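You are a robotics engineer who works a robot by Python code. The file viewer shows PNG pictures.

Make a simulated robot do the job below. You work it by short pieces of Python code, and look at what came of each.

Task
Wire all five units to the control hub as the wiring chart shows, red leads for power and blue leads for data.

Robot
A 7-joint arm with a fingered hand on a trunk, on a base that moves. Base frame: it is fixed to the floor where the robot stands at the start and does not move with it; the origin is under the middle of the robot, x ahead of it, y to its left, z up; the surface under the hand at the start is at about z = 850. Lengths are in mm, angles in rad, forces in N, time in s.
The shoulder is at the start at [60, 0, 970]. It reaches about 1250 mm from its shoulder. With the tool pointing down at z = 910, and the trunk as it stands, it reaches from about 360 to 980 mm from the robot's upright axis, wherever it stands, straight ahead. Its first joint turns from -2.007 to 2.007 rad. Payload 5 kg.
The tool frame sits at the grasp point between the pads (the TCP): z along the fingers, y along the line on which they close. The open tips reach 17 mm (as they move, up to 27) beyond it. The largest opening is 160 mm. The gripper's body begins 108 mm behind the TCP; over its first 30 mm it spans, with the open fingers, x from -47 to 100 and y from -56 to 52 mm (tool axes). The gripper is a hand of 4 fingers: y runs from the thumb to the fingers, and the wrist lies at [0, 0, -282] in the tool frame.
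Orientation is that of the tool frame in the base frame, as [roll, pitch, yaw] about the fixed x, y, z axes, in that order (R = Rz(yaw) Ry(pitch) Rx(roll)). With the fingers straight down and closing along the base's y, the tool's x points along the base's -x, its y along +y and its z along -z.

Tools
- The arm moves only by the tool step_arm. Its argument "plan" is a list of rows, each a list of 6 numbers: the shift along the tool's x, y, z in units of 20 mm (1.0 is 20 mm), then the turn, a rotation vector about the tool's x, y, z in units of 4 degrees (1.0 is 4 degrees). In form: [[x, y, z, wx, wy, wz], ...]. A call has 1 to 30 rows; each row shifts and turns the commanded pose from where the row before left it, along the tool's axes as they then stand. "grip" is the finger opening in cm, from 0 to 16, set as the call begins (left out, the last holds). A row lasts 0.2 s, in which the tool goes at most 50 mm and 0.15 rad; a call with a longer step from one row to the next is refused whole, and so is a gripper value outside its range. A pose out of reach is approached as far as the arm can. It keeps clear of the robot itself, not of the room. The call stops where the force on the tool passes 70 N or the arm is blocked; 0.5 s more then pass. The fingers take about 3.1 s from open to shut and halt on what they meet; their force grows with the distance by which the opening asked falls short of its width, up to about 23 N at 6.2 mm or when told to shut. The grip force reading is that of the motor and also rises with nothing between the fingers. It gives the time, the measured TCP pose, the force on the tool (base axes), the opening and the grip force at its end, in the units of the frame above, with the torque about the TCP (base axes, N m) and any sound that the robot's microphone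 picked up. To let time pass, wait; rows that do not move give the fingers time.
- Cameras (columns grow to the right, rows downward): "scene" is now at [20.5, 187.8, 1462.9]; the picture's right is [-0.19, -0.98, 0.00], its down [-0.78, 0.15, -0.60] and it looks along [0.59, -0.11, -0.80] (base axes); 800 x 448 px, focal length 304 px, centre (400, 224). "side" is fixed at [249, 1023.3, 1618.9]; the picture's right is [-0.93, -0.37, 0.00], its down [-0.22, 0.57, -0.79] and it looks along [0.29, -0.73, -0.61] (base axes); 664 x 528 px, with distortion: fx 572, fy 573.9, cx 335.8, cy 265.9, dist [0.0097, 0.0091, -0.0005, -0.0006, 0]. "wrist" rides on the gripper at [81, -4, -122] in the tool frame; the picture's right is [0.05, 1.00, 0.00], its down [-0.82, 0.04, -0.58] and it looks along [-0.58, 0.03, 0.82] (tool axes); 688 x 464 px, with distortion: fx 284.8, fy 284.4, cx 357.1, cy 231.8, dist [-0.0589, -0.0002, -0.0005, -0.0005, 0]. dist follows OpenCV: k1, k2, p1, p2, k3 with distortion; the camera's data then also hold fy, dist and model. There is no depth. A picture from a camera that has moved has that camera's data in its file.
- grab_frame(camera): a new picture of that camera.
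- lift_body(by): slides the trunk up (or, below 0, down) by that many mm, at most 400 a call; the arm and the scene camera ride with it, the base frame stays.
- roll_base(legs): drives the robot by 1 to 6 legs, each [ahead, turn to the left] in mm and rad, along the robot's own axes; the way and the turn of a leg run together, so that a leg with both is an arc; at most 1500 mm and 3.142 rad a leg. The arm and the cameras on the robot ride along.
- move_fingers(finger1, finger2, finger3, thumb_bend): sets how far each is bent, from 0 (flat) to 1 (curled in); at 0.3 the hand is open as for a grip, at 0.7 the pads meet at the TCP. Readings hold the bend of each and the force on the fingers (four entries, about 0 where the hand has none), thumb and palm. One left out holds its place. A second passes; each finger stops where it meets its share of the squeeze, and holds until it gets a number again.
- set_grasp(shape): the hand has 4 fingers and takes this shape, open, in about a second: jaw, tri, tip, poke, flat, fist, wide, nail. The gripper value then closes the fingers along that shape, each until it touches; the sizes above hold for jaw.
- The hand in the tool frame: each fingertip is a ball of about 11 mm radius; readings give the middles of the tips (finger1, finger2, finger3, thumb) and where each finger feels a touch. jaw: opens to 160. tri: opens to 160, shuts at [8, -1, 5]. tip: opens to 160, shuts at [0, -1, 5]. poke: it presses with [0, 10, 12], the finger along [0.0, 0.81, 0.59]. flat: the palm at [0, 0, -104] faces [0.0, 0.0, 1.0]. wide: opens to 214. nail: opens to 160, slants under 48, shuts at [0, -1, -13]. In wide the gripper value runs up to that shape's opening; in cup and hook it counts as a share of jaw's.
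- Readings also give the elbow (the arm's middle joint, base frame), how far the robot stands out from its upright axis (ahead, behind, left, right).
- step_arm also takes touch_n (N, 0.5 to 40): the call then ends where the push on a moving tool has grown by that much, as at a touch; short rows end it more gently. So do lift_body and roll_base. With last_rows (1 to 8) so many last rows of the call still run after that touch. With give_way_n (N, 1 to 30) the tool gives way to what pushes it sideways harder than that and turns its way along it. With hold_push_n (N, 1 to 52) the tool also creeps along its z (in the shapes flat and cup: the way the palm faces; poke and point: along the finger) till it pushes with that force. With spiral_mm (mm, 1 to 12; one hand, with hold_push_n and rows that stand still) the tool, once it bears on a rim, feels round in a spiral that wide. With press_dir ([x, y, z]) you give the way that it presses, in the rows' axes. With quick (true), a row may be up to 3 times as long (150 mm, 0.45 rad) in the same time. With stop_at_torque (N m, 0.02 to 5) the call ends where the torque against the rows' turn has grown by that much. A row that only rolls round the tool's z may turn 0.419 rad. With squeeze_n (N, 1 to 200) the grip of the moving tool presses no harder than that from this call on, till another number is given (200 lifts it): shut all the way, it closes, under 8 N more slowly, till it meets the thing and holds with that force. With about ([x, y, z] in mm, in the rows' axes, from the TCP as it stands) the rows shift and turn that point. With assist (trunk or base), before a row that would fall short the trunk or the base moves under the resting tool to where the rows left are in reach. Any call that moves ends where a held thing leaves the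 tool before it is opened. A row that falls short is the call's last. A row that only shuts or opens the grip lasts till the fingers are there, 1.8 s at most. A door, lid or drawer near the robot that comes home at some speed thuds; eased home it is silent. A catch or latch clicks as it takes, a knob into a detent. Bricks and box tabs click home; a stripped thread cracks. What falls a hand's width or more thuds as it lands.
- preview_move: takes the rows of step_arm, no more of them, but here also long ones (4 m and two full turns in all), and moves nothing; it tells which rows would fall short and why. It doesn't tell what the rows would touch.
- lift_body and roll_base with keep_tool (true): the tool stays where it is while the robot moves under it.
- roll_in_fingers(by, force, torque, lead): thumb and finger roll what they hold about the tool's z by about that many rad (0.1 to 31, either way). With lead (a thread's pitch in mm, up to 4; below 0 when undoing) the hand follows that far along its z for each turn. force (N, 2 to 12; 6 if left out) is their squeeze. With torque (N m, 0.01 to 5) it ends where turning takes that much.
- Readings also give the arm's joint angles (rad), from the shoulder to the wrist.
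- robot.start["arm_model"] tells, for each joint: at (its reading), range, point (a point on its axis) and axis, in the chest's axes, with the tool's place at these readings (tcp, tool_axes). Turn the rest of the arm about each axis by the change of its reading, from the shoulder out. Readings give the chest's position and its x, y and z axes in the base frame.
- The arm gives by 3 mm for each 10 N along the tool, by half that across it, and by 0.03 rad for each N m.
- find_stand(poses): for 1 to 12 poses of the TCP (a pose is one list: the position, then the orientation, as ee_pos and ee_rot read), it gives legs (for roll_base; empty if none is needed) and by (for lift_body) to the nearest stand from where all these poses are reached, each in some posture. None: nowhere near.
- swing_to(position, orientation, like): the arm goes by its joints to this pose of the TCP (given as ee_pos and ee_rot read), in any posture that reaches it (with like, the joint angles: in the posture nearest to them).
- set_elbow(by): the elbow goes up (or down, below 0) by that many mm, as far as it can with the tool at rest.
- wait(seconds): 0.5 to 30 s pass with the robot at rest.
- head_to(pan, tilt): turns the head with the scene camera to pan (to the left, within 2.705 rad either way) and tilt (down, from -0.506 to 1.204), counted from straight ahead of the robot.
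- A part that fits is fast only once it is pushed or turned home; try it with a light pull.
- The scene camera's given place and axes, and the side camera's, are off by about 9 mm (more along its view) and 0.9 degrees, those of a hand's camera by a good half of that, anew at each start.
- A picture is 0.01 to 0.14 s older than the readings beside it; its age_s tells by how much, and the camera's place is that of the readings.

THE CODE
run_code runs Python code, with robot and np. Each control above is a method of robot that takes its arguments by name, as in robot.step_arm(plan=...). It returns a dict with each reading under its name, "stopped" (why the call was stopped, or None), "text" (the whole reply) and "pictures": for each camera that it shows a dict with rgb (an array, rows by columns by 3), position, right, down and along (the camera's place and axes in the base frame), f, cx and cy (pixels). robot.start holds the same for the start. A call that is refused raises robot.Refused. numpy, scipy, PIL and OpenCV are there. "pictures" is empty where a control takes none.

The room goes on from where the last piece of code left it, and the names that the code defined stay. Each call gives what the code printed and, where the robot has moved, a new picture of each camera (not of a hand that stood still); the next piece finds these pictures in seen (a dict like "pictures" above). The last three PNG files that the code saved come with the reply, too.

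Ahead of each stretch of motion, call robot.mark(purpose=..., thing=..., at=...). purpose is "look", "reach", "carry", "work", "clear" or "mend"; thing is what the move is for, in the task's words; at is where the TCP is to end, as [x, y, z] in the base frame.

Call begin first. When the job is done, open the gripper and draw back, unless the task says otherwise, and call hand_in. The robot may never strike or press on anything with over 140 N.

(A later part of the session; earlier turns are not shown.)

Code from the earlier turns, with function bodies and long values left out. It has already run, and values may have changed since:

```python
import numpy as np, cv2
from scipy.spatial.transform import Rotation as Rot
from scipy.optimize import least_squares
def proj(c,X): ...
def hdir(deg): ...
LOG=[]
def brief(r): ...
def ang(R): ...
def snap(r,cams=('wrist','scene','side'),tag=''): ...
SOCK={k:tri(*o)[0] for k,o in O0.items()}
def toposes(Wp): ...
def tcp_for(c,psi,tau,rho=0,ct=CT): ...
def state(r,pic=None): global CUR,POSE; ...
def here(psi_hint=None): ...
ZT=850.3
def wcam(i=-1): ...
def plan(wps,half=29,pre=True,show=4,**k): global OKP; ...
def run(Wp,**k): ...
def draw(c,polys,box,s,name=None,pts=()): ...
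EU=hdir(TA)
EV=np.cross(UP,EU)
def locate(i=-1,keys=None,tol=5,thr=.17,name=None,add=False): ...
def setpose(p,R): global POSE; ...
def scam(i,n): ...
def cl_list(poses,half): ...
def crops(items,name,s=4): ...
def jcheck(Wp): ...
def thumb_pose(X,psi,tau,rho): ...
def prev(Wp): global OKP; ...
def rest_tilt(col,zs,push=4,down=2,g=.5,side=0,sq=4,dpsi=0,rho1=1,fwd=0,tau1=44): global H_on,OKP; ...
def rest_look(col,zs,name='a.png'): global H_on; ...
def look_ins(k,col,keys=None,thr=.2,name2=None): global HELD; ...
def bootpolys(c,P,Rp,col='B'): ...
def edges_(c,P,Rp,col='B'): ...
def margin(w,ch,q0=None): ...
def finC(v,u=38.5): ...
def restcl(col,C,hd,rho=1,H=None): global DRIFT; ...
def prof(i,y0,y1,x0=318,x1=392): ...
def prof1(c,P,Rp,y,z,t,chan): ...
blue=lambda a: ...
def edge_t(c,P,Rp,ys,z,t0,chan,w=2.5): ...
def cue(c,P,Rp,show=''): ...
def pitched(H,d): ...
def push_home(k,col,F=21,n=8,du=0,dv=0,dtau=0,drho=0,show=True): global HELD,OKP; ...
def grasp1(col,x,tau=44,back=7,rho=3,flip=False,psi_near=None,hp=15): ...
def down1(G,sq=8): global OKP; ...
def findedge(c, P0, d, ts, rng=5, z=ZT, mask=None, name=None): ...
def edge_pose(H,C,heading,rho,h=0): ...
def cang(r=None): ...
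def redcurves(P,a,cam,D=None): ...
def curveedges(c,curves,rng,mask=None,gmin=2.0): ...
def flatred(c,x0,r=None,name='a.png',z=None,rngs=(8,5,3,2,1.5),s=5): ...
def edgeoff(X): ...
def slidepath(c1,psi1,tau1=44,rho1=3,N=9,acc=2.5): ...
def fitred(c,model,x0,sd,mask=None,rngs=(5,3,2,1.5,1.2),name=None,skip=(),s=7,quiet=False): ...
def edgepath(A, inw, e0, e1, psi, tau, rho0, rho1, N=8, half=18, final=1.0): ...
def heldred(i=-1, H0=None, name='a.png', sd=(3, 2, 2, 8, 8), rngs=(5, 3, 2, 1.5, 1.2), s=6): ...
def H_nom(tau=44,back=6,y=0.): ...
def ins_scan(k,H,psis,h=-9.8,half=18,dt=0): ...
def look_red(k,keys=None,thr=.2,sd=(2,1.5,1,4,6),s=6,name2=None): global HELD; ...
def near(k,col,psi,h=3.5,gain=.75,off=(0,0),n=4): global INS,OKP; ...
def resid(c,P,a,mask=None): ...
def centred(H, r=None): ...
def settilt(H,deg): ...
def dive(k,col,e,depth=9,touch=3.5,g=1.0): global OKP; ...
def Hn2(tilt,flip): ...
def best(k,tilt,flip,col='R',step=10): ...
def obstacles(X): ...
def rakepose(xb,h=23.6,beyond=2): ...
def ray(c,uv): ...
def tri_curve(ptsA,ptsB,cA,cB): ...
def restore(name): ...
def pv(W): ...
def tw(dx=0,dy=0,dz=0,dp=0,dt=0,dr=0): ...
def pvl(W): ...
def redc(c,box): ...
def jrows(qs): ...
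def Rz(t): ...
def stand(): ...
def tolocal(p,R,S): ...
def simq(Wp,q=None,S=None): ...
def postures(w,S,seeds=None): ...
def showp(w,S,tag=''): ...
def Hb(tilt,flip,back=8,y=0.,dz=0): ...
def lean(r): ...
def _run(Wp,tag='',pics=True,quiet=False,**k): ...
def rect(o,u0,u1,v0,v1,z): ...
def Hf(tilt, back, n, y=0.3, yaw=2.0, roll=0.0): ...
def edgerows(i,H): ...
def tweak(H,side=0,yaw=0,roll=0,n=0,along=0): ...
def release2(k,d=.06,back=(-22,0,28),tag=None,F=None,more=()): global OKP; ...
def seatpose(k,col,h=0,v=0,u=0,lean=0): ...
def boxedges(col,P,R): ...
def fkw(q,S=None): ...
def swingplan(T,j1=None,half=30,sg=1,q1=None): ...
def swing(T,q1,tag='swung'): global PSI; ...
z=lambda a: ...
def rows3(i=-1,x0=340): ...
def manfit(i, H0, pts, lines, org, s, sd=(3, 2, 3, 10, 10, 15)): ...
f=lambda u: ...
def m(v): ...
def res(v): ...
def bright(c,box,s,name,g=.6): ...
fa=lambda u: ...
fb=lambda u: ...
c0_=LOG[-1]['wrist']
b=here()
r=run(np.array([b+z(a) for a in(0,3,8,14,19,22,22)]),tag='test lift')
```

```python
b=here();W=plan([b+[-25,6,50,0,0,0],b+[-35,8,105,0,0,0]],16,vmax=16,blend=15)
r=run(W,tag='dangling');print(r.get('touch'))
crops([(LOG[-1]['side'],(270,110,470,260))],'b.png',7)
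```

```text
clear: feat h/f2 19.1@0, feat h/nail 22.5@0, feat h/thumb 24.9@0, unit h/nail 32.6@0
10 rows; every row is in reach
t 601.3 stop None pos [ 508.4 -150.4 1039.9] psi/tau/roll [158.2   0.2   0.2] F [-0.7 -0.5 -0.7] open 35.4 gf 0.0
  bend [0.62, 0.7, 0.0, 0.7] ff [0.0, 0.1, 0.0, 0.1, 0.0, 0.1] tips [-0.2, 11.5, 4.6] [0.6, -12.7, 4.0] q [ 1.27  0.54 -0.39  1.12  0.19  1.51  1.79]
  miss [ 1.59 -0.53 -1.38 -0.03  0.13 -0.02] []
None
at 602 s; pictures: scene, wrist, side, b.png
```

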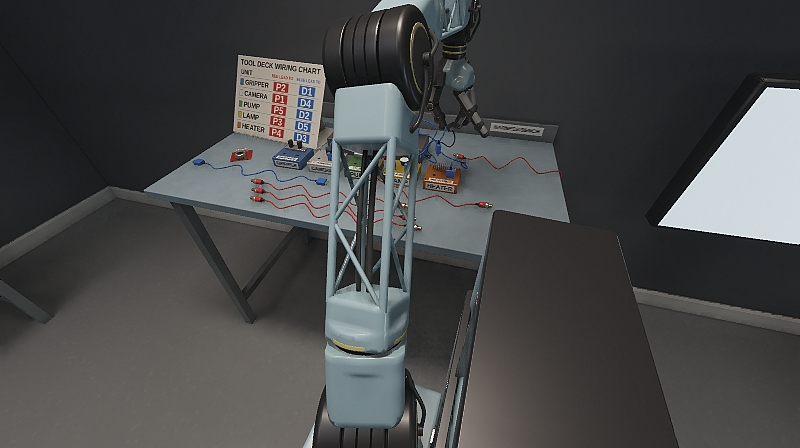

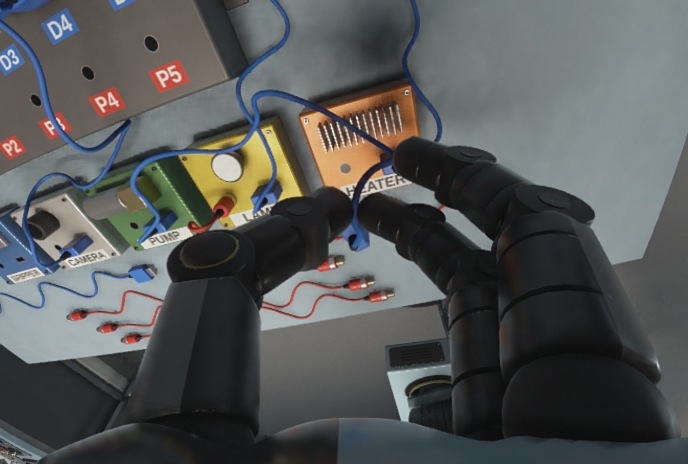

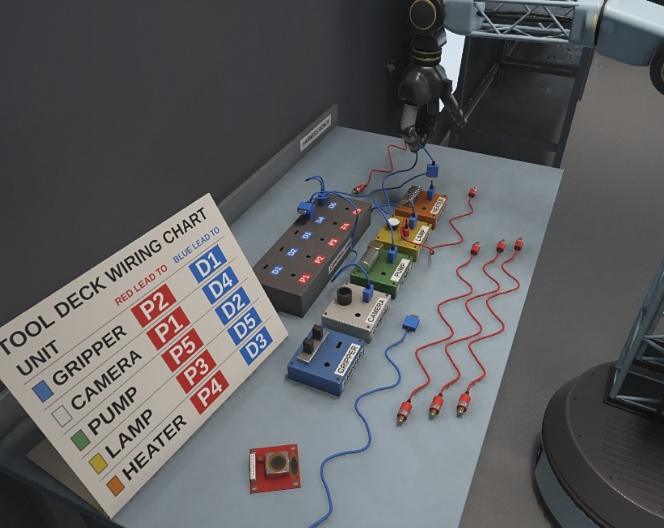

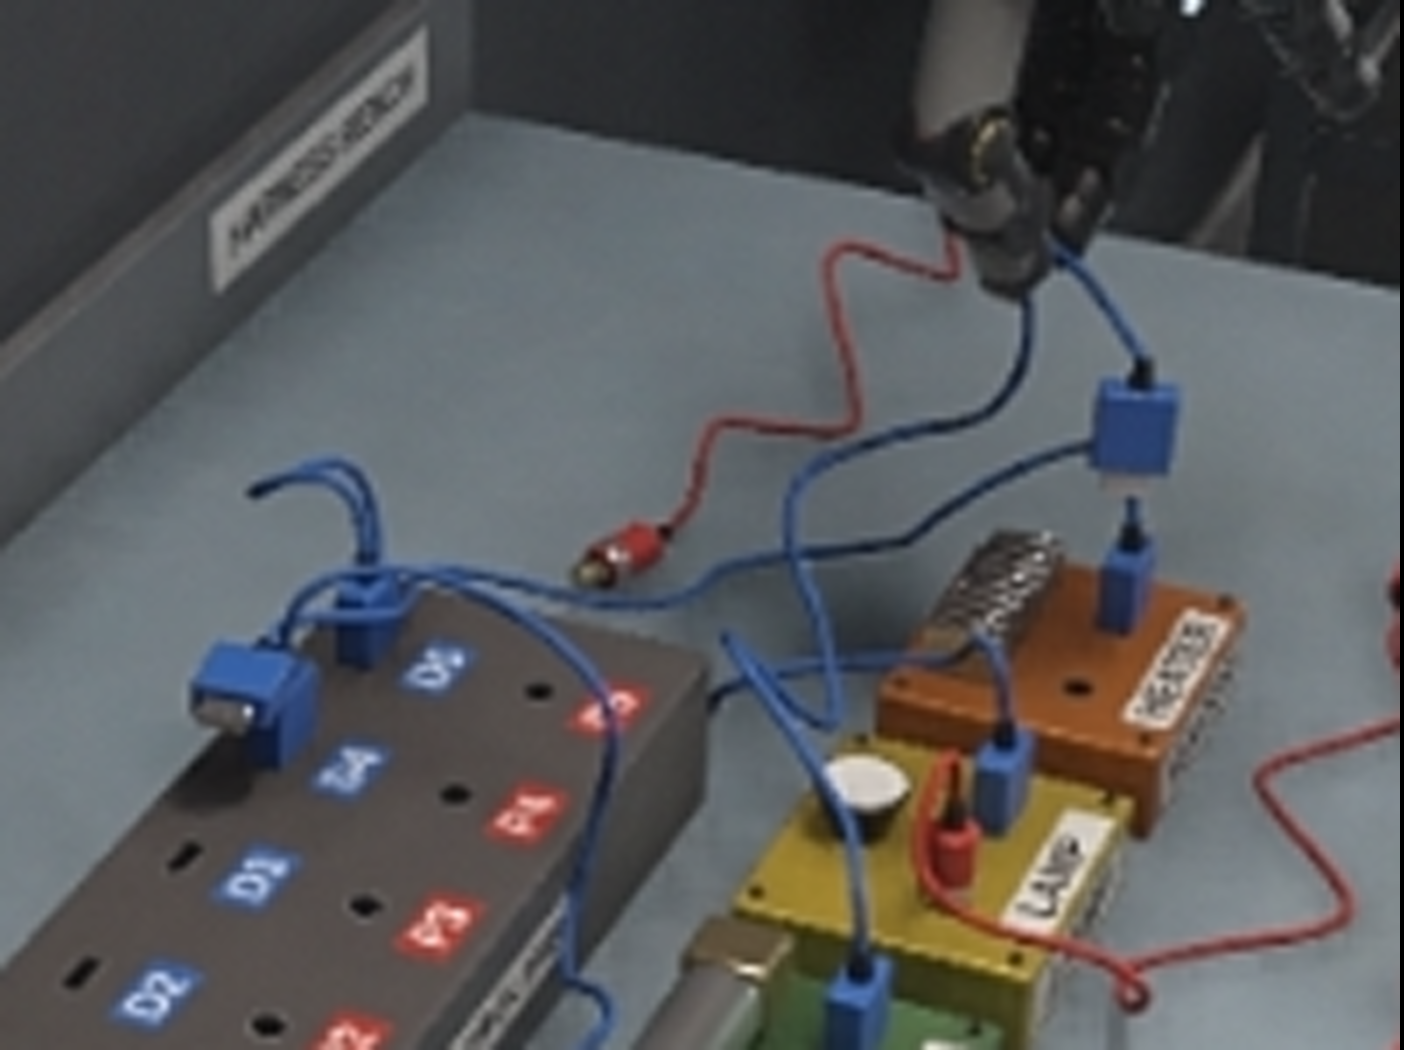

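```python
snap(CUR,tag='look');w=wcam(-1);sd_=scam(-1,'side');sc=scam(-1,'scene')
crops([(LOG[-1]['wrist'],(330,215,385,265)),(LOG[-1]['side'],(410,145,455,190)),(LOG[-1]['scene'],(420,120,465,165))],'a.png',12)
def tri(cs,uvs):
    A_=np.zeros((3,3));b_=np.zeros(3)
    for c_,u in zip(cs,uvs):
        o,v=ray(c_,u);v=v/np.linalg.norm(v);M=np.eye(3)-np.outer(v,v);A_+=M;b_+=M@o
    return np.linalg.solve(A_,b_)
X=tri([w,sd_],[(357,240),(432,171)]);print(X,X-here()[:3])
```

```text
[ 463.29 -132.2   988.93] [-47.58  18.34 -52.25]
at 603 s; pictures: a.png
```

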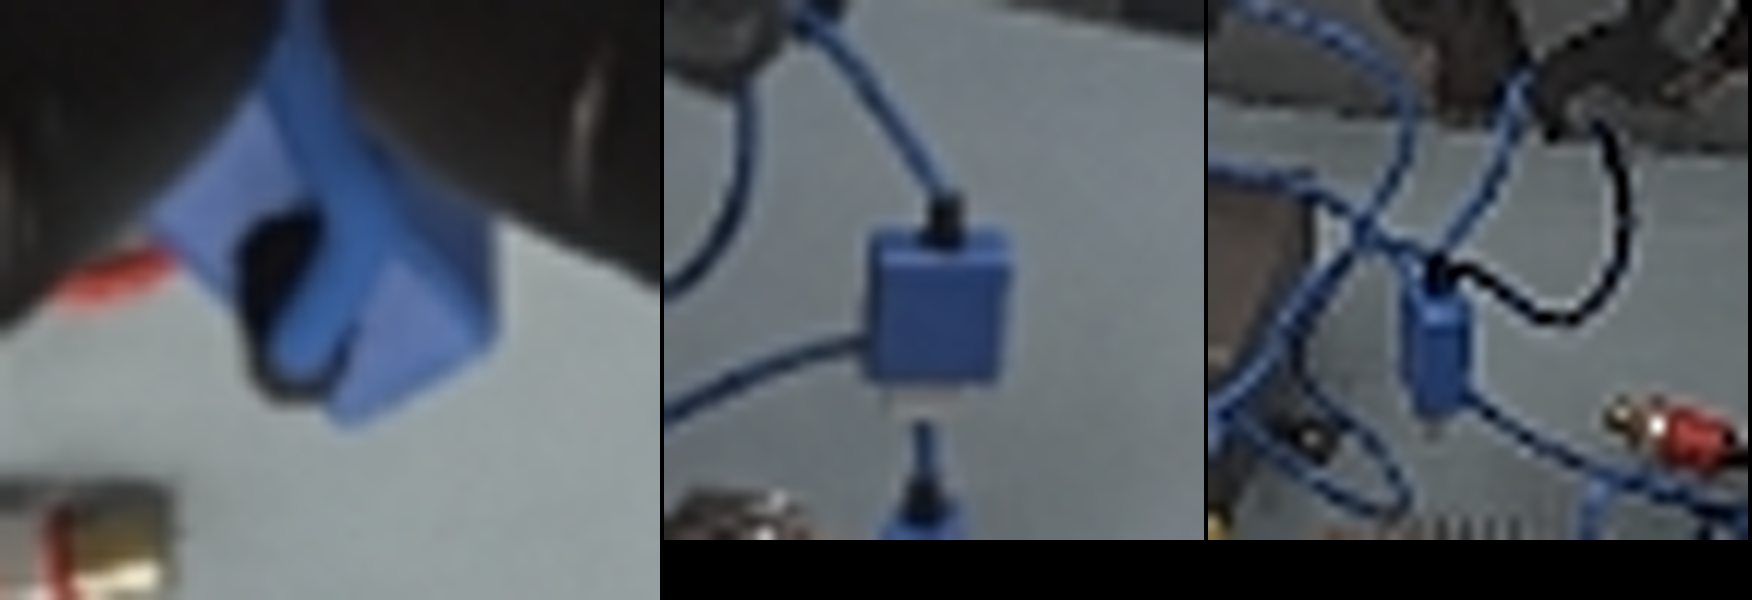

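```python
d=hdir(145);T0=np.array([346,-256,0.]);off=50*hdir(22);P=lambda X,zz,ps:np.r_[X[:2],zz,ps,0,0]
TD=T0+off
W=plan([P(np.array([450,-175,0.]),1035,-185),P(TD,975,-159),P(TD,935,-159)],16,vmax=24,wmax=6,blend=25);jcheck(W)
robot.mark(purpose='mend',thing='blue lead: lay its plug flat on the bench',at=[290,-185,880])
r=run(W,tag='over spot')
crops([(LOG[-1]['side'],(370,140,540,290))],'b.png',7)
w=wcam(-1);sd_=scam(-1,'side');bright(LOG[-1]['wrist'],(310,200,400,290),8,'a.png',.8)
```

```text
clear: unit h/nail 53.7@12, unit h/thumb 56.0@12, unit h/f2 61.9@12, table/nail 66.2@12
12 rows; every row is in reach
joint margins [0.13 0.11 1.64 0.89 2.58 0.36 1.28] j2min -0.20 ikerr 0.000 end [ 1.6   0.36 -0.89  1.4   0.28  1.51  0.19]
t 606.1 stop None pos [ 389.2 -238.2  932.8] psi/tau/roll [-159.3    0.1    0. ] F [0.  0.8 1.1] open 35.4 gf 0.1
  bend [0.62, 0.7, 0.0, 0.7] ff [0.0, 0.0, 0.1, 0.0, 0.1, 0.0] tips [-0.2, 11.5, 4.6] [0.6, -12.7, 4.0] q [ 1.41  0.33 -0.29  1.66  0.1   1.16  0.94]
  miss [-1.67  0.08 -1.99 -0.26  0.07 -0.  ] []
at 606 s; pictures: scene, wrist, side, b.png, a.png
```

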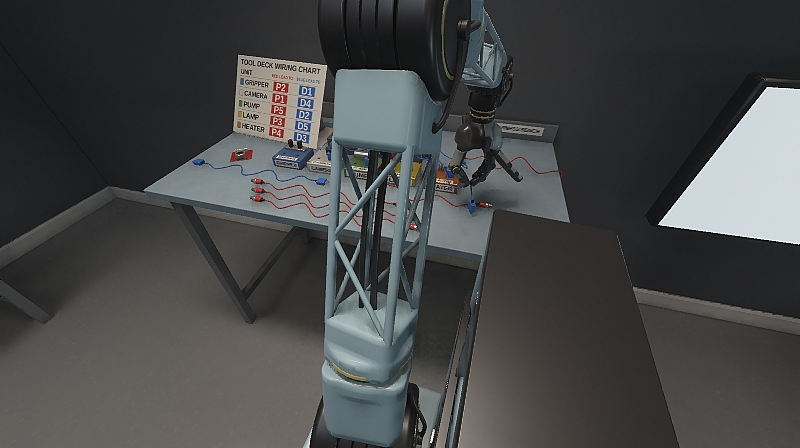

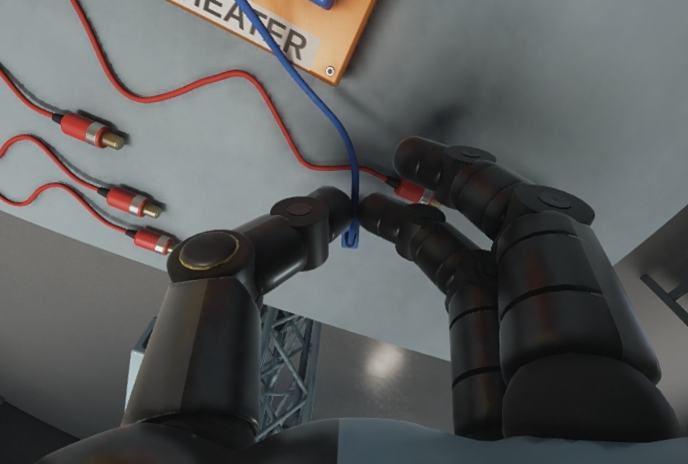

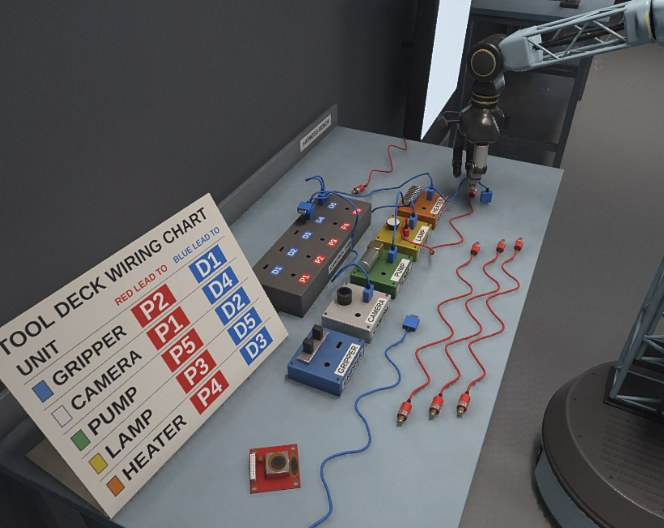

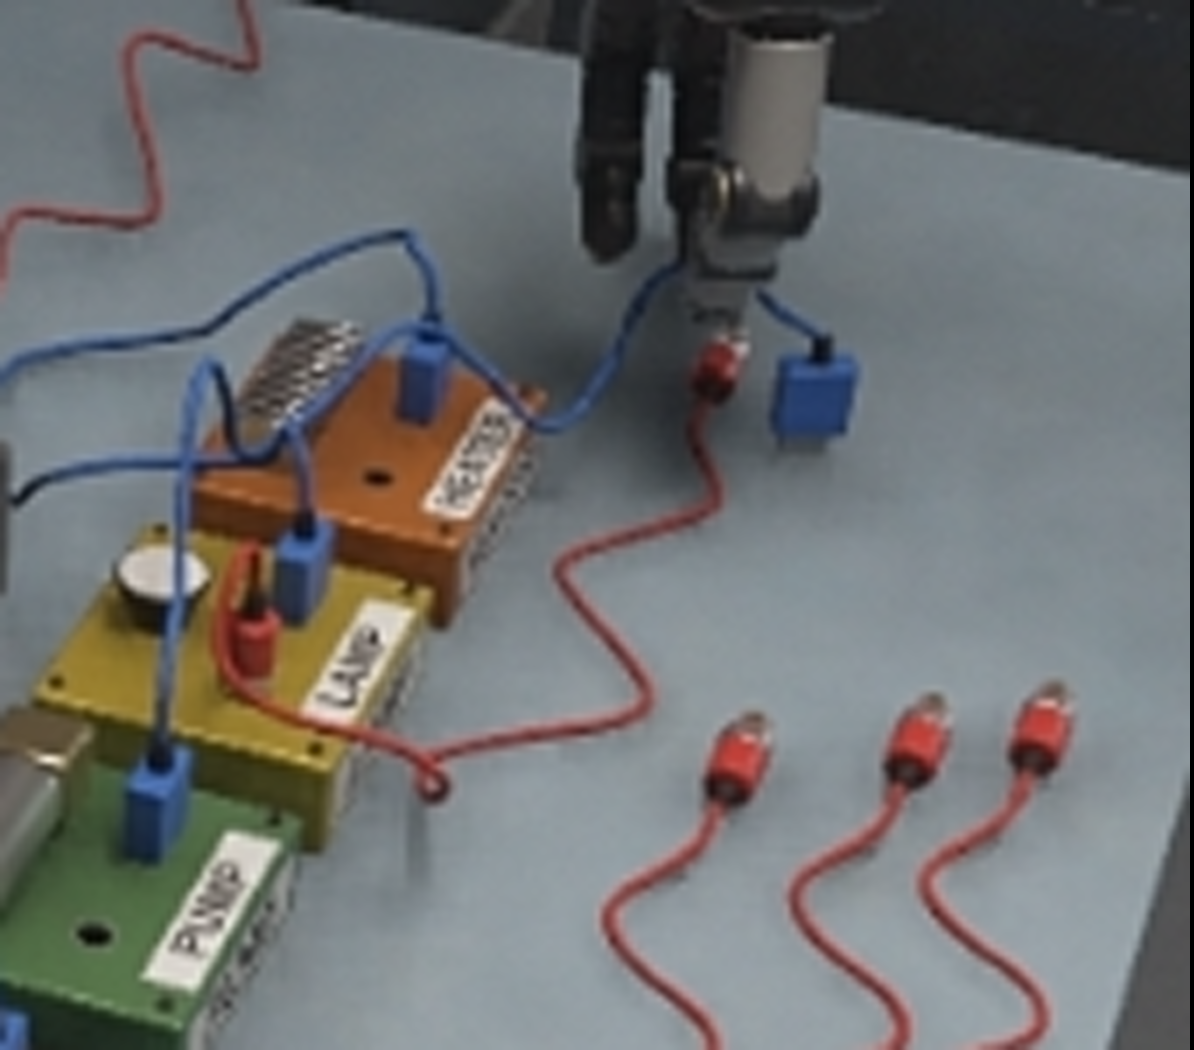

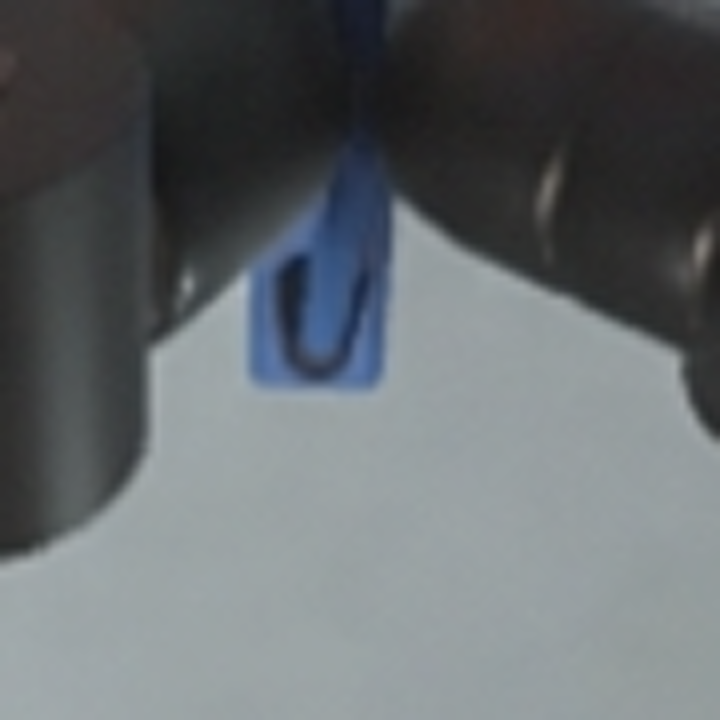

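```python
X=tri([w,sd_],[(350,236),(486.5,196.5)]);print(X,'tip height',X[2]-23-ZT);b=here();dz=X[2]-23-ZT;d=np.r_[hdir(135),0,0,0]
wps=[b+z(-dz)+3*d]+[b+z(-dz-42*(1-np.cos(a)))+(3+48*np.sin(a))*d for a in np.radians([25,50,75,90])]
E_=wps[-1];Bend=E_[:3]-50*hdir(21)
wps+=[np.r_[(Bend+54*hdir(55))[:2],E_[2]-1,-135,0,0],np.r_[(Bend+56*hdir(88))[:2],E_[2]-2,-105,0,0]]
W=plan(wps,14,vmax=13,wmax=6,blend=10);jcheck(W);print(np.round(W[-1]))
r=run(W,tag='laid')
crops([(LOG[-1]['side'],(400,140,560,290))],'b.png',7)
```

```text
[ 344.74 -251.99  879.85] tip height 6.548667051721395
clear: unit h/f1 -2.4@17, plug hD/f1 11.8@15, table/nail 13.7@18, unit h/f3 14.1@18
18 rows; every row is in reach
joint margins [0.09 0.49 2.06 0.8  2.69 0.39 2.66] j2min 0.18 ikerr 0.000 end [ 1.84  0.7  -0.26  0.83  0.17  1.62 -0.31]
[ 310. -163.  882. -105.    0.    0.]
t 610.5 stop None pos [ 307.9 -163.4  884.3] psi/tau/roll [-105.2   -0.2   -0. ] F [-0.6 -0.7  0.1] open 35.4 gf 0.1
  bend [0.62, 0.7, 0.0, 0.7] ff [0.1, 0.0, 0.0, 0.1, 0.0, 0.0] tips [-0.2, 11.5, 4.6] [0.6, -12.7, 4.0] q [ 1.39  0.2  -0.16  1.95  0.04  1.    0.16]
  miss [-2.03  0.82  1.26 -0.18 -0.16  0.  ] []
at 611 s; pictures: scene, wrist, side, b.png
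```

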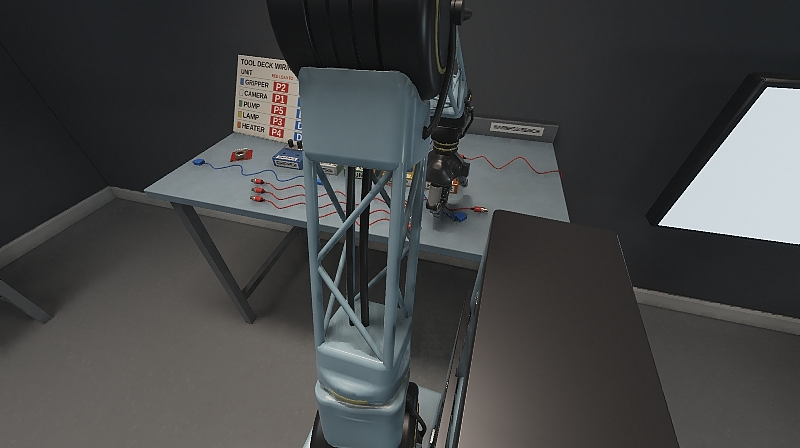

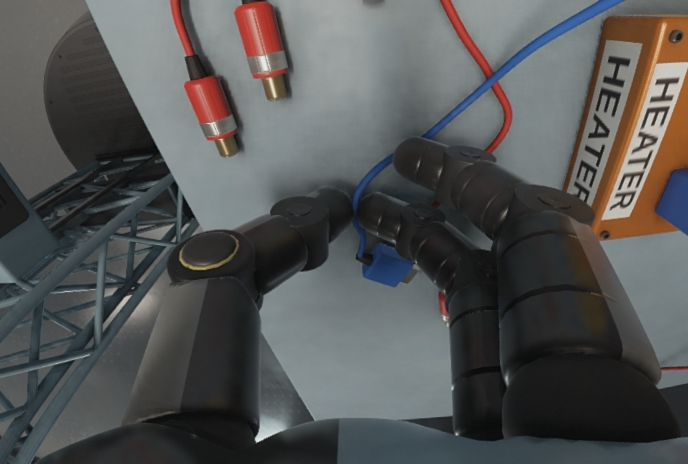

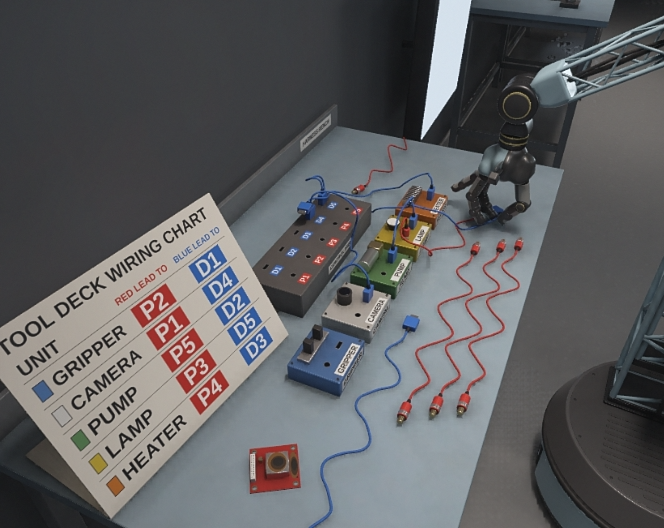

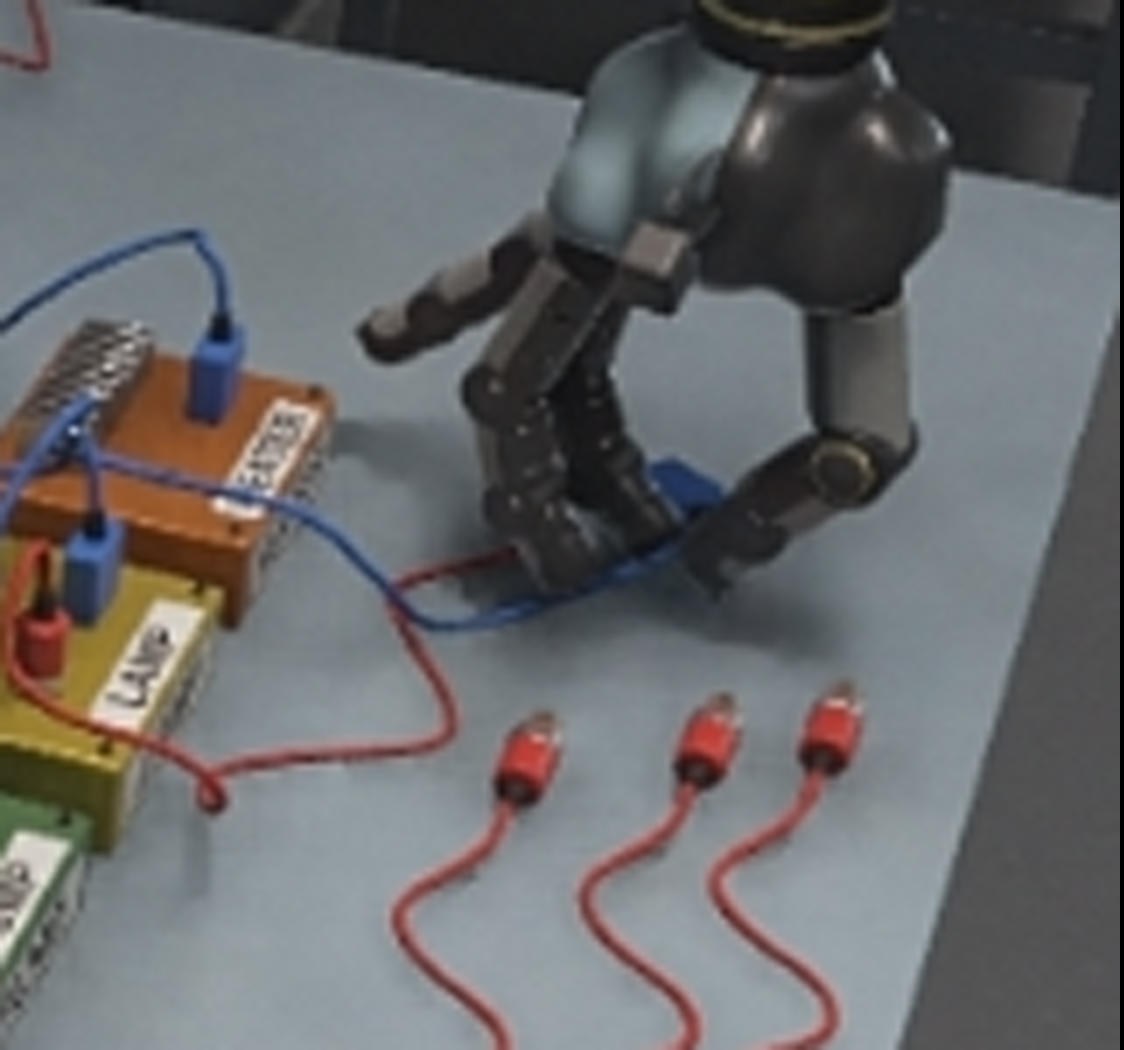

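```python
robot.mark(purpose='clear',thing='blue lead',at=[340,-165,1060])
r=state(robot.move_fingers(finger2=.6,thumb_bend=.6));b=here()
W=plan([b+z(70),np.r_[380,-175,1075,-95,0,0]],30,vmax=36,blend=20);r=run(W,tag='up')
w=wcam(-1);sd_=scam(-1,'side');sc=scam(-1,'scene')
crops([(LOG[-1]['side'],(280,170,345,235)),(LOG[-1]['scene'],(370,105,425,150))],'b.png',14)
```

```text
clear: unit h/f1 -0.4@0, table/nail 14.9@0, unit h/f3 15.7@0, table/f2 16.4@0
9 rows; every row is in reach
t 614.5 stop None pos [ 380.3 -177.6 1075.6] psi/tau/roll [-94.5   0.4  -0. ] F [-0.2 -0.5 -0.5] open 51.6 gf 0.1
  bend [0.62, 0.6, 0.0, 0.6] ff [0.1, 0.0, 0.0, 0.1, 0.0, 0.1] tips [-0.1, 30.9, 7.5] [0.3, -33.9, 4.1] q [ 1.44  0.24 -0.13  1.46  0.04  1.44 -0.04]
  miss [ 1.51 -2.05 -0.51  0.33  0.22 -0.15] []
at 615 s; pictures: scene, wrist, side, b.png
```

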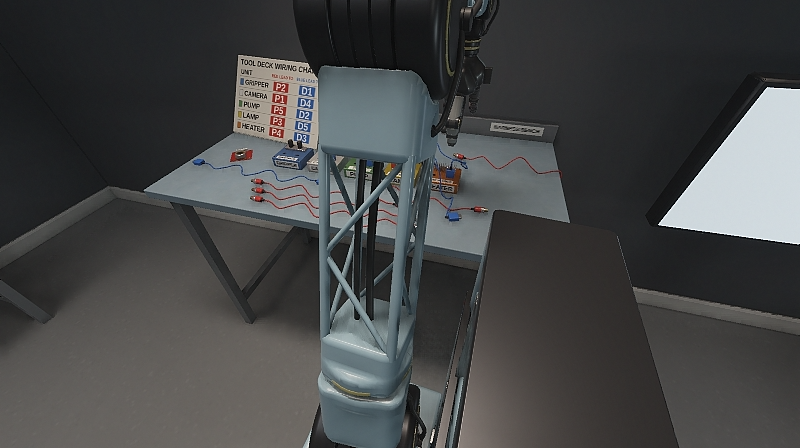

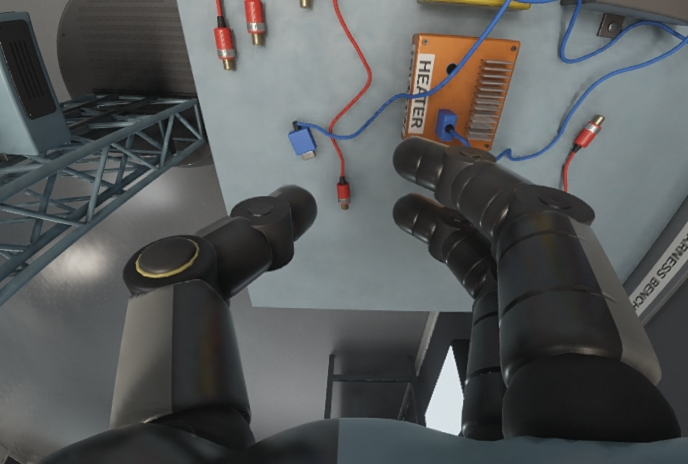

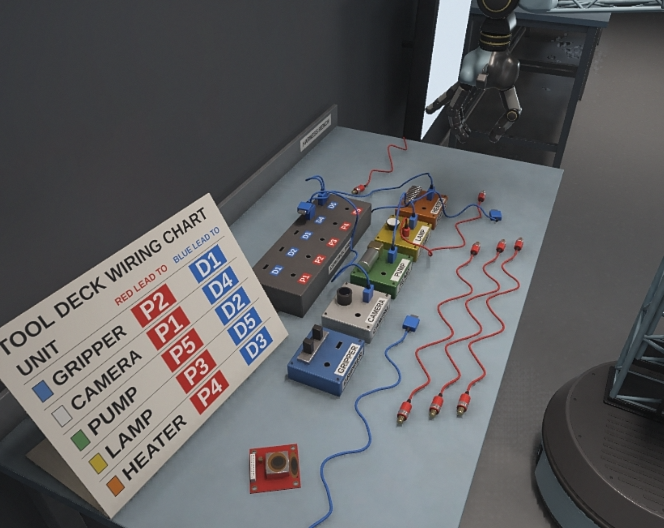

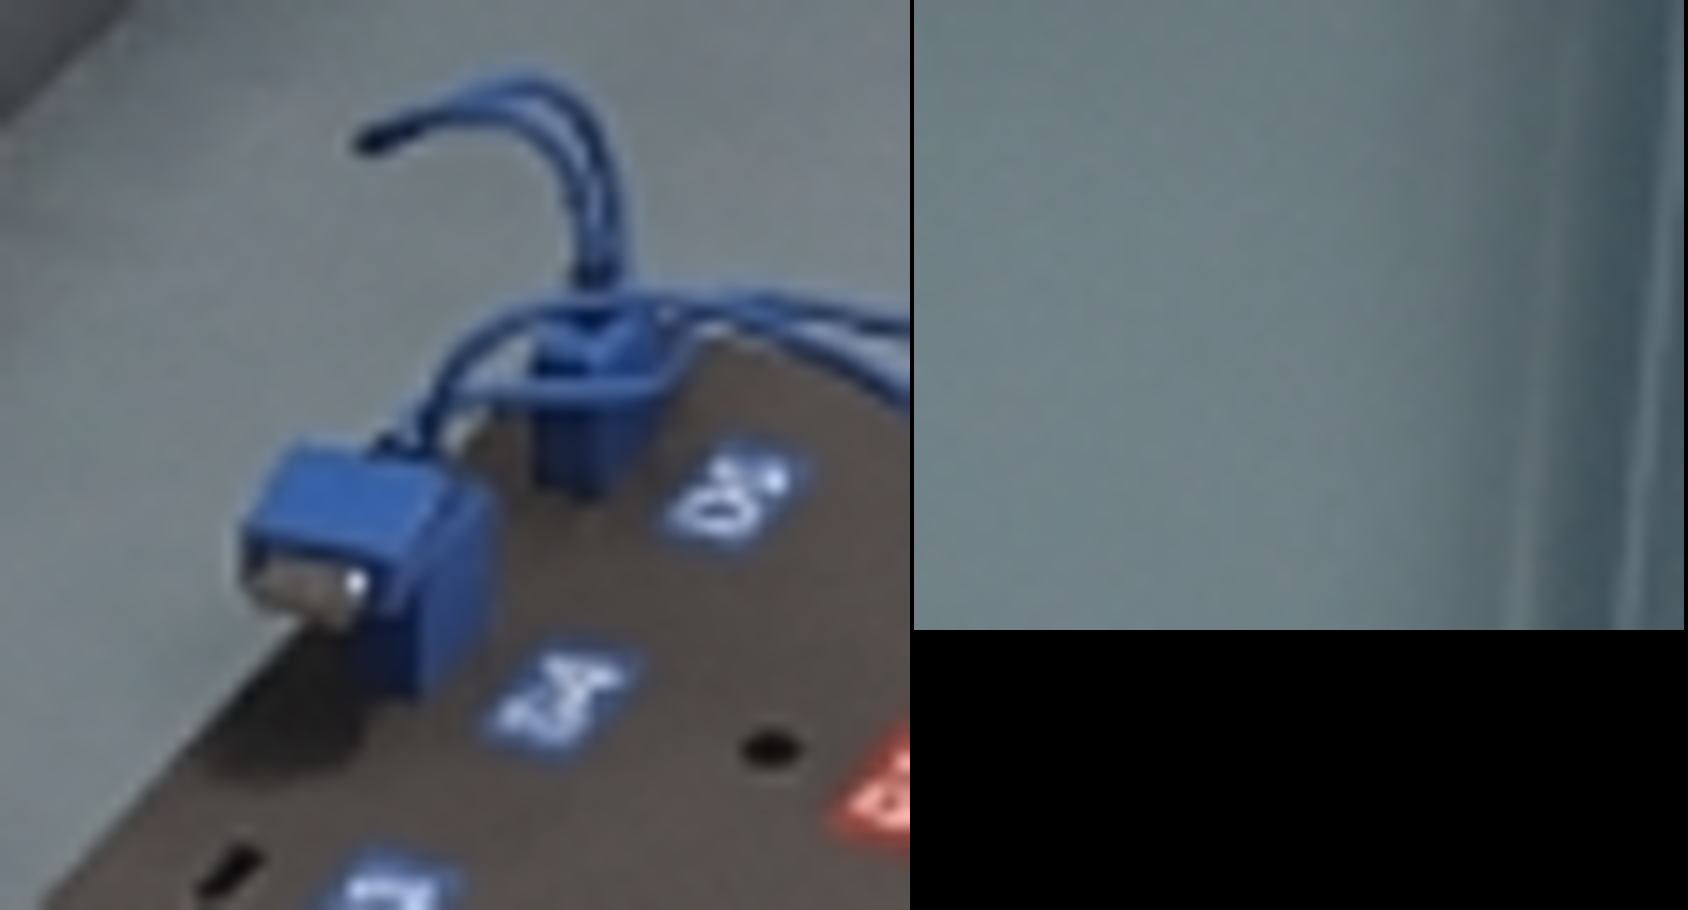

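```python
robot.mark(purpose='mend',thing='heater\'s blue lead: take its pulled-out plug',at=[706,58,955])
r=state(robot.roll_base(legs=[[140,-.6],[140,.6]]));lean(r);print(r['robot x, y, heading'],r['stopped']);PSI=-94
T=tcp_for([704,52,1015],-93,20,0)
W=plan([np.r_[640,55,1070,-93,12,0],T],30,vmax=36,blend=30);jcheck(W)
r=run(W,tag='over perch',grip=4.2,squeeze_n=8)
bright(LOG[-1]['wrist'],(250,40,470,260),6,'a.png',.75)
crops([(LOG[-1]['side'],(260,110,400,250))],'b.png',7)
```

```text
[-136.8, 73.5, 1.473] None
clear: plug D4/nail 64.4@9, plug D4/thumb 66.7@9, plug D4/f2 68.8@9, wall/f3 78.8@9
9 rows; every row is in reach
joint margins [0.   1.08 2.03 0.13 2.69 0.   2.73] j2min 0.77 ikerr 1.030 end [ 1.95  1.02  0.53  0.46 -0.16  1.8  -0.12]
t 620.6 stop None pos [ 704.7   52.2 1018.4] psi/tau/roll [-92.8  19.9   0.1] F [0.3 0.6 0.5] open 41.1 gf 0.1
  bend [0.02, 0.6, 0.01, 0.6] ff [0.1, 0.1, 0.0, 0.0, 0.1, 0.1] tips [0.4, 31.0, 6.9] [0.3, -33.9, 4.1] q [ 1.66  0.81 -0.07  0.7   0.39  1.69 -0.15]
  miss [-0.52  0.85 -0.86  0.28 -0.23  0.1 ] []
at 621 s; pictures: scene, wrist, side, a.png, b.png
```

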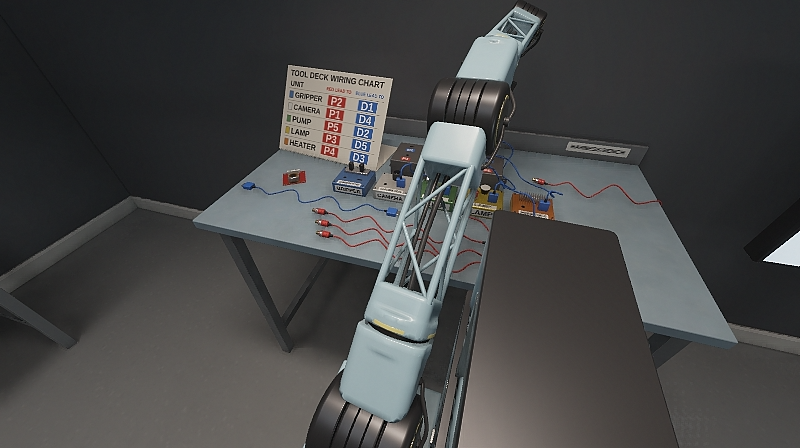

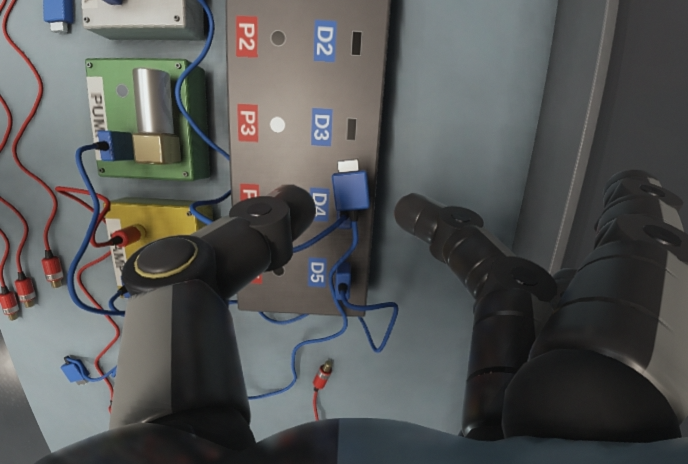

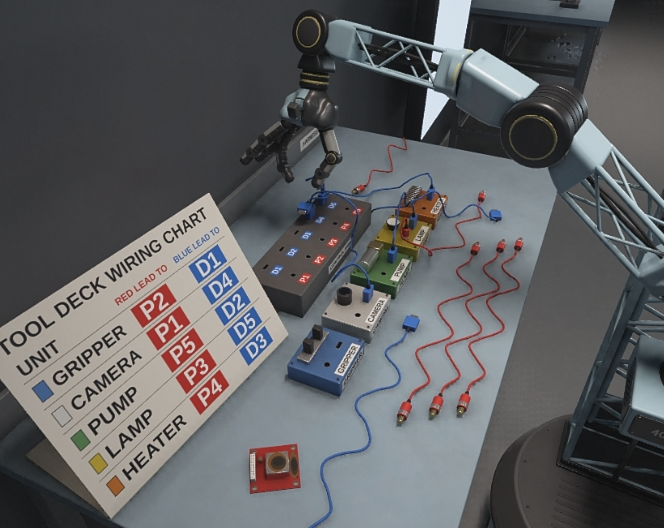

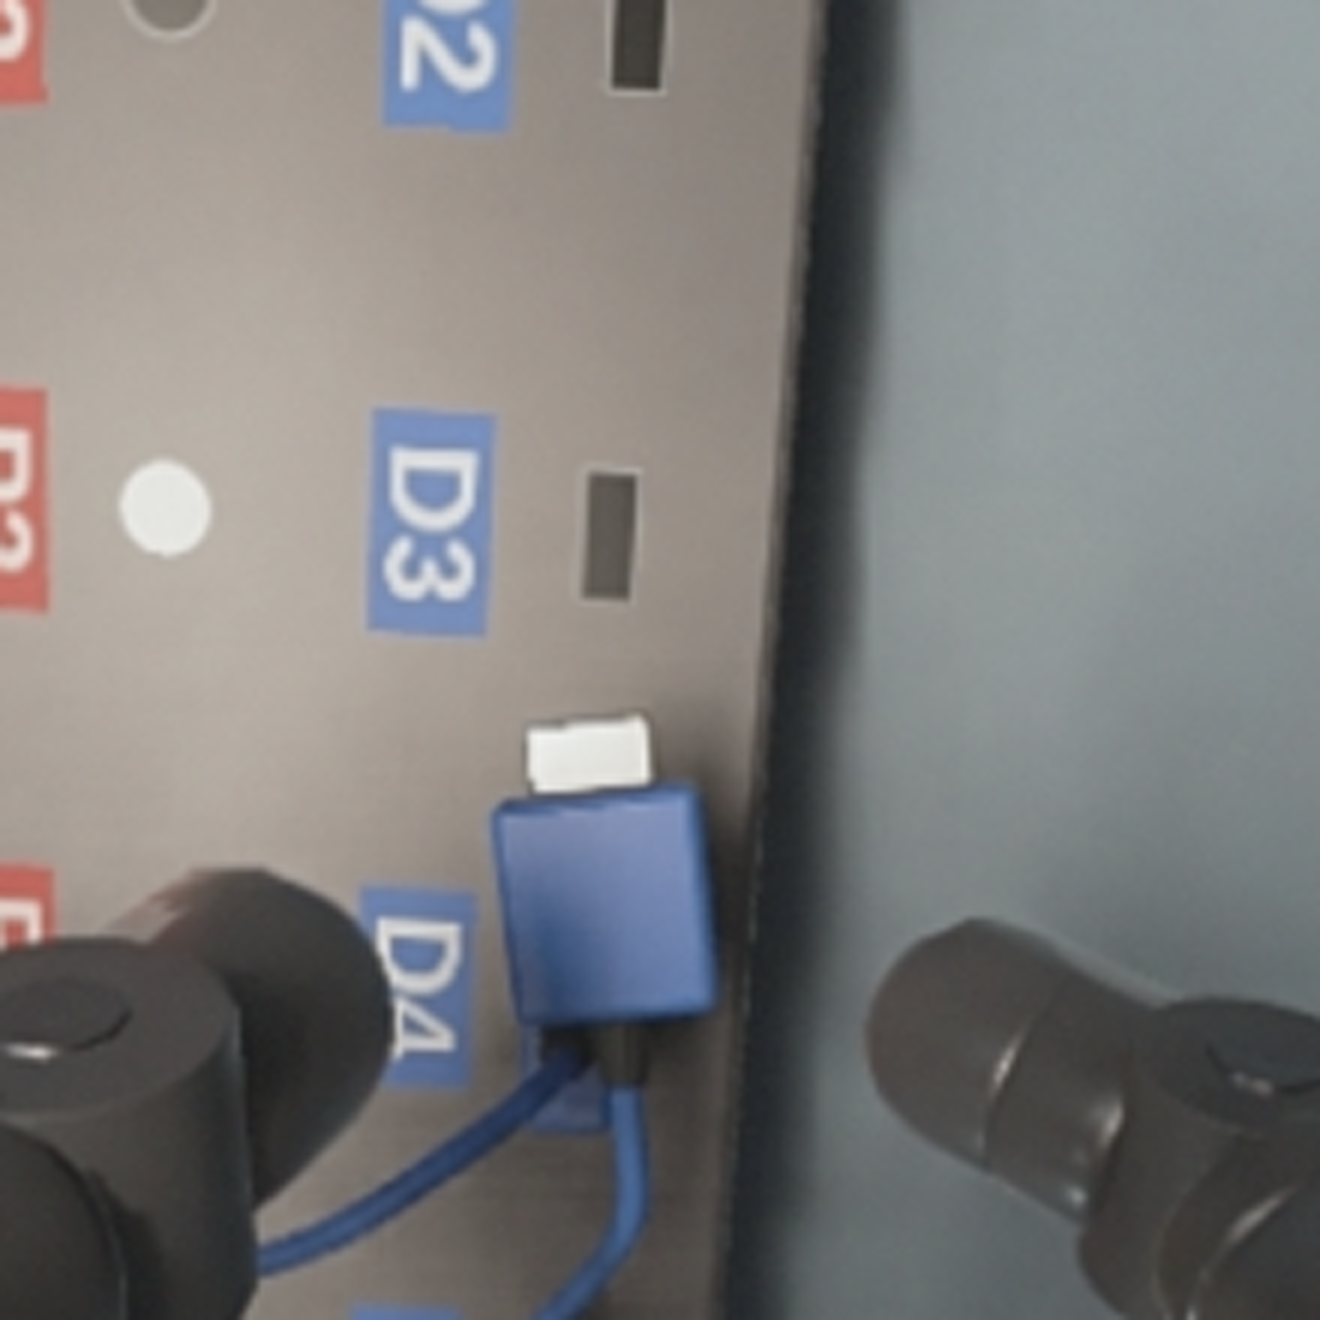

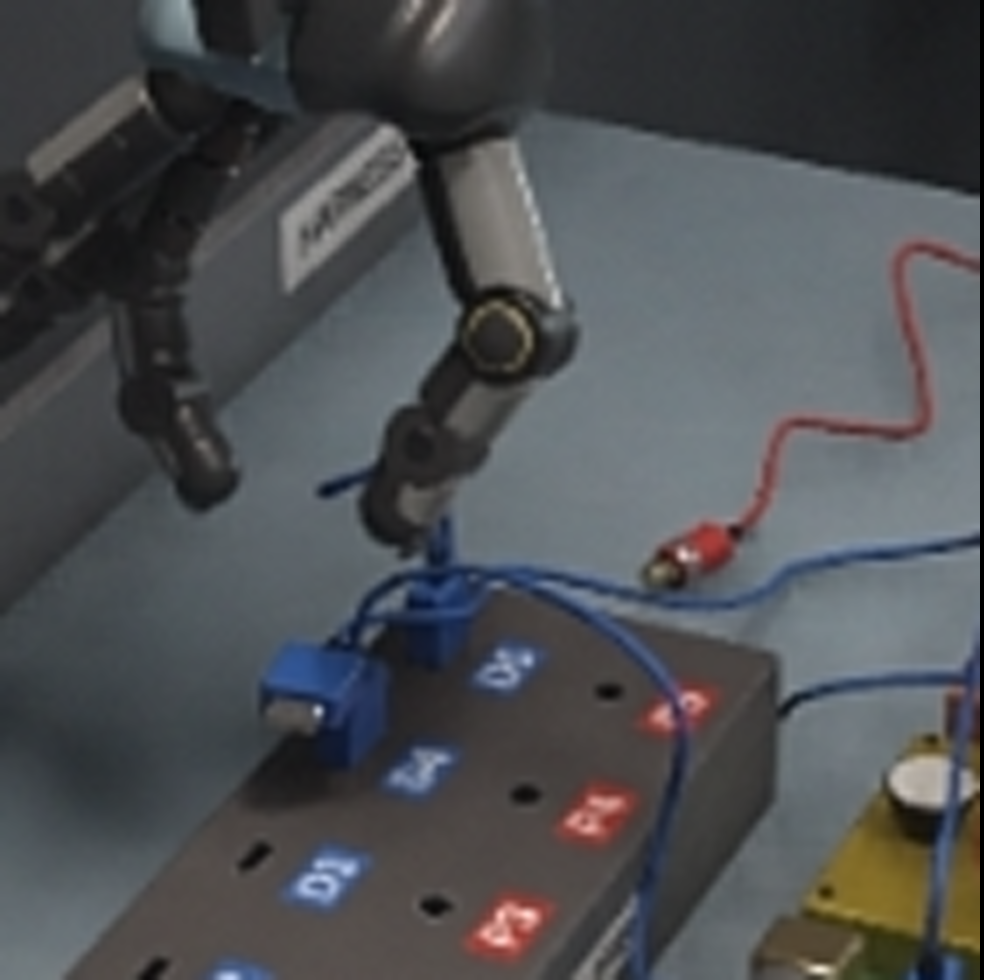

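```python
p,R,c=locate(-1,None,thr=.3);setpose(p,R);sd_=scam(-2,'side')
fa=lambda u:(np.array(u,float)+.5)/6-.5+(250,40);fb=lambda u:(np.array(u,float)+.5)/14-.5+(280,170)
dS=proj(sd_,SOCK['D3'])-fb((230,872));print('side offset',dS)
Lh,Wh,Th=13.3,12.4,6.0
PA=[((Lh,Wh,Th),(497,812)),((Lh,-Wh,Th),(697,788)),((-Lh,-Wh,Th),(713,1003)),((-Lh,Wh,Th),(524,1020)),((22.9,7.7,2.4),(527,725)),((22.9,-7.7,2.4),(648,713)),((-25.5,0,0),(626,1083))]
PB=[((-Lh,-Wh,Th),(300,445)),((Lh,-Wh,Th),(243,530)),((Lh,Wh,Th),(395,560)),((-Lh,Wh,Th),(450,470)),((22.9,0,0),(298,600))]
m=lambda v:(v[:3],Rot.from_euler('ZYX',v[3:],degrees=True).as_matrix())
def res(v):
    P,Rr=m(v);return np.r_[np.concatenate([proj(c,P+Rr@np.array(X))-fa(u) for X,u in PA])/.4,np.concatenate([proj(sd_,P+Rr@np.array(X))-fb(u)-dS for X,u in PB])/.5]
x=least_squares(res,[706,58,946,95,0,0]).x;print(x,np.round(res(x)*.4,1));PP,PR=m(x)
print('rel D4',(PP-SOCK['D4'])@EU,(PP-SOCK['D4'])@EV,PP[2]-SOCK['D4'][2])
draw(c,[(proj(c,np.array(e)),(255,255,0)) for e in boxedges('B',PP,PR)]+[(proj(c,np.array(e)),(0,255,0)) for e in boxedges('B',*seatpose('D4','B'))],(315,145,395,245),9,'a.png')
def grasp_air(P,Rp,H):
    R=Rp@H[1].T;an=ang(R);an[0]+=360*np.round((PSI-an[0])/360);return np.r_[P-R@H[0],an]
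def Hn(tilt,back=6):
    t=np.radians(tilt);a=np.array([np.cos(t),0,np.sin(t)]);w=np.array([0,-1.,0]);return np.array([0,-1.2,5.3])+back*a,np.array([a,w,np.cross(a,w)]).T
for t in(44,):
    G=grasp_air(PP,PR,Hn(t,5.5));print(G,[(float(a),b,c_) for a,b,c_ in cl_list(toposes([G]),31)[:5]]);showp(G,stand())
```

```text
locate [ 0.55  0.58 -0.88  0.49  0.74  2.19] {'D2': (np.float64(0.06), [0.0, -0.1]), 'D3': (np.float64(0.06), [0.0, 0.1]), 'P2': (np.float64(0.11), [-0.1, 0.2]), 'pP': (np.float64(0.08), [0.0, -0.1])}
side offset [0.04 0.09]
[702.36  54.95 944.82  95.92  -4.77  -0.7 ] [-0.3 -0.1  0.   0.5  0.4 -0.4 -0.5 -0.1 -0.3 -0.1  0.4 -0.2  0.2  0.5 -0.2  0.4 -0.  -0.1  0.  -0.4 -0.2  0.4  0.1  0.2]
rel D4 2.1958611172899642 19.527665065339267 33.486658387437956
[704.48  45.65 947.87 -84.13  48.77   0.7 ] [(9.1, 'plug D4', 'thumb'), (18.4, 'hub', 'nail'), (37.9, 'plug D5', 'thumb'), (58.6, 'board', 'f3'), (74.1, 'table', 'f3')]
      none  none
at 621 s; pictures: a.png
```

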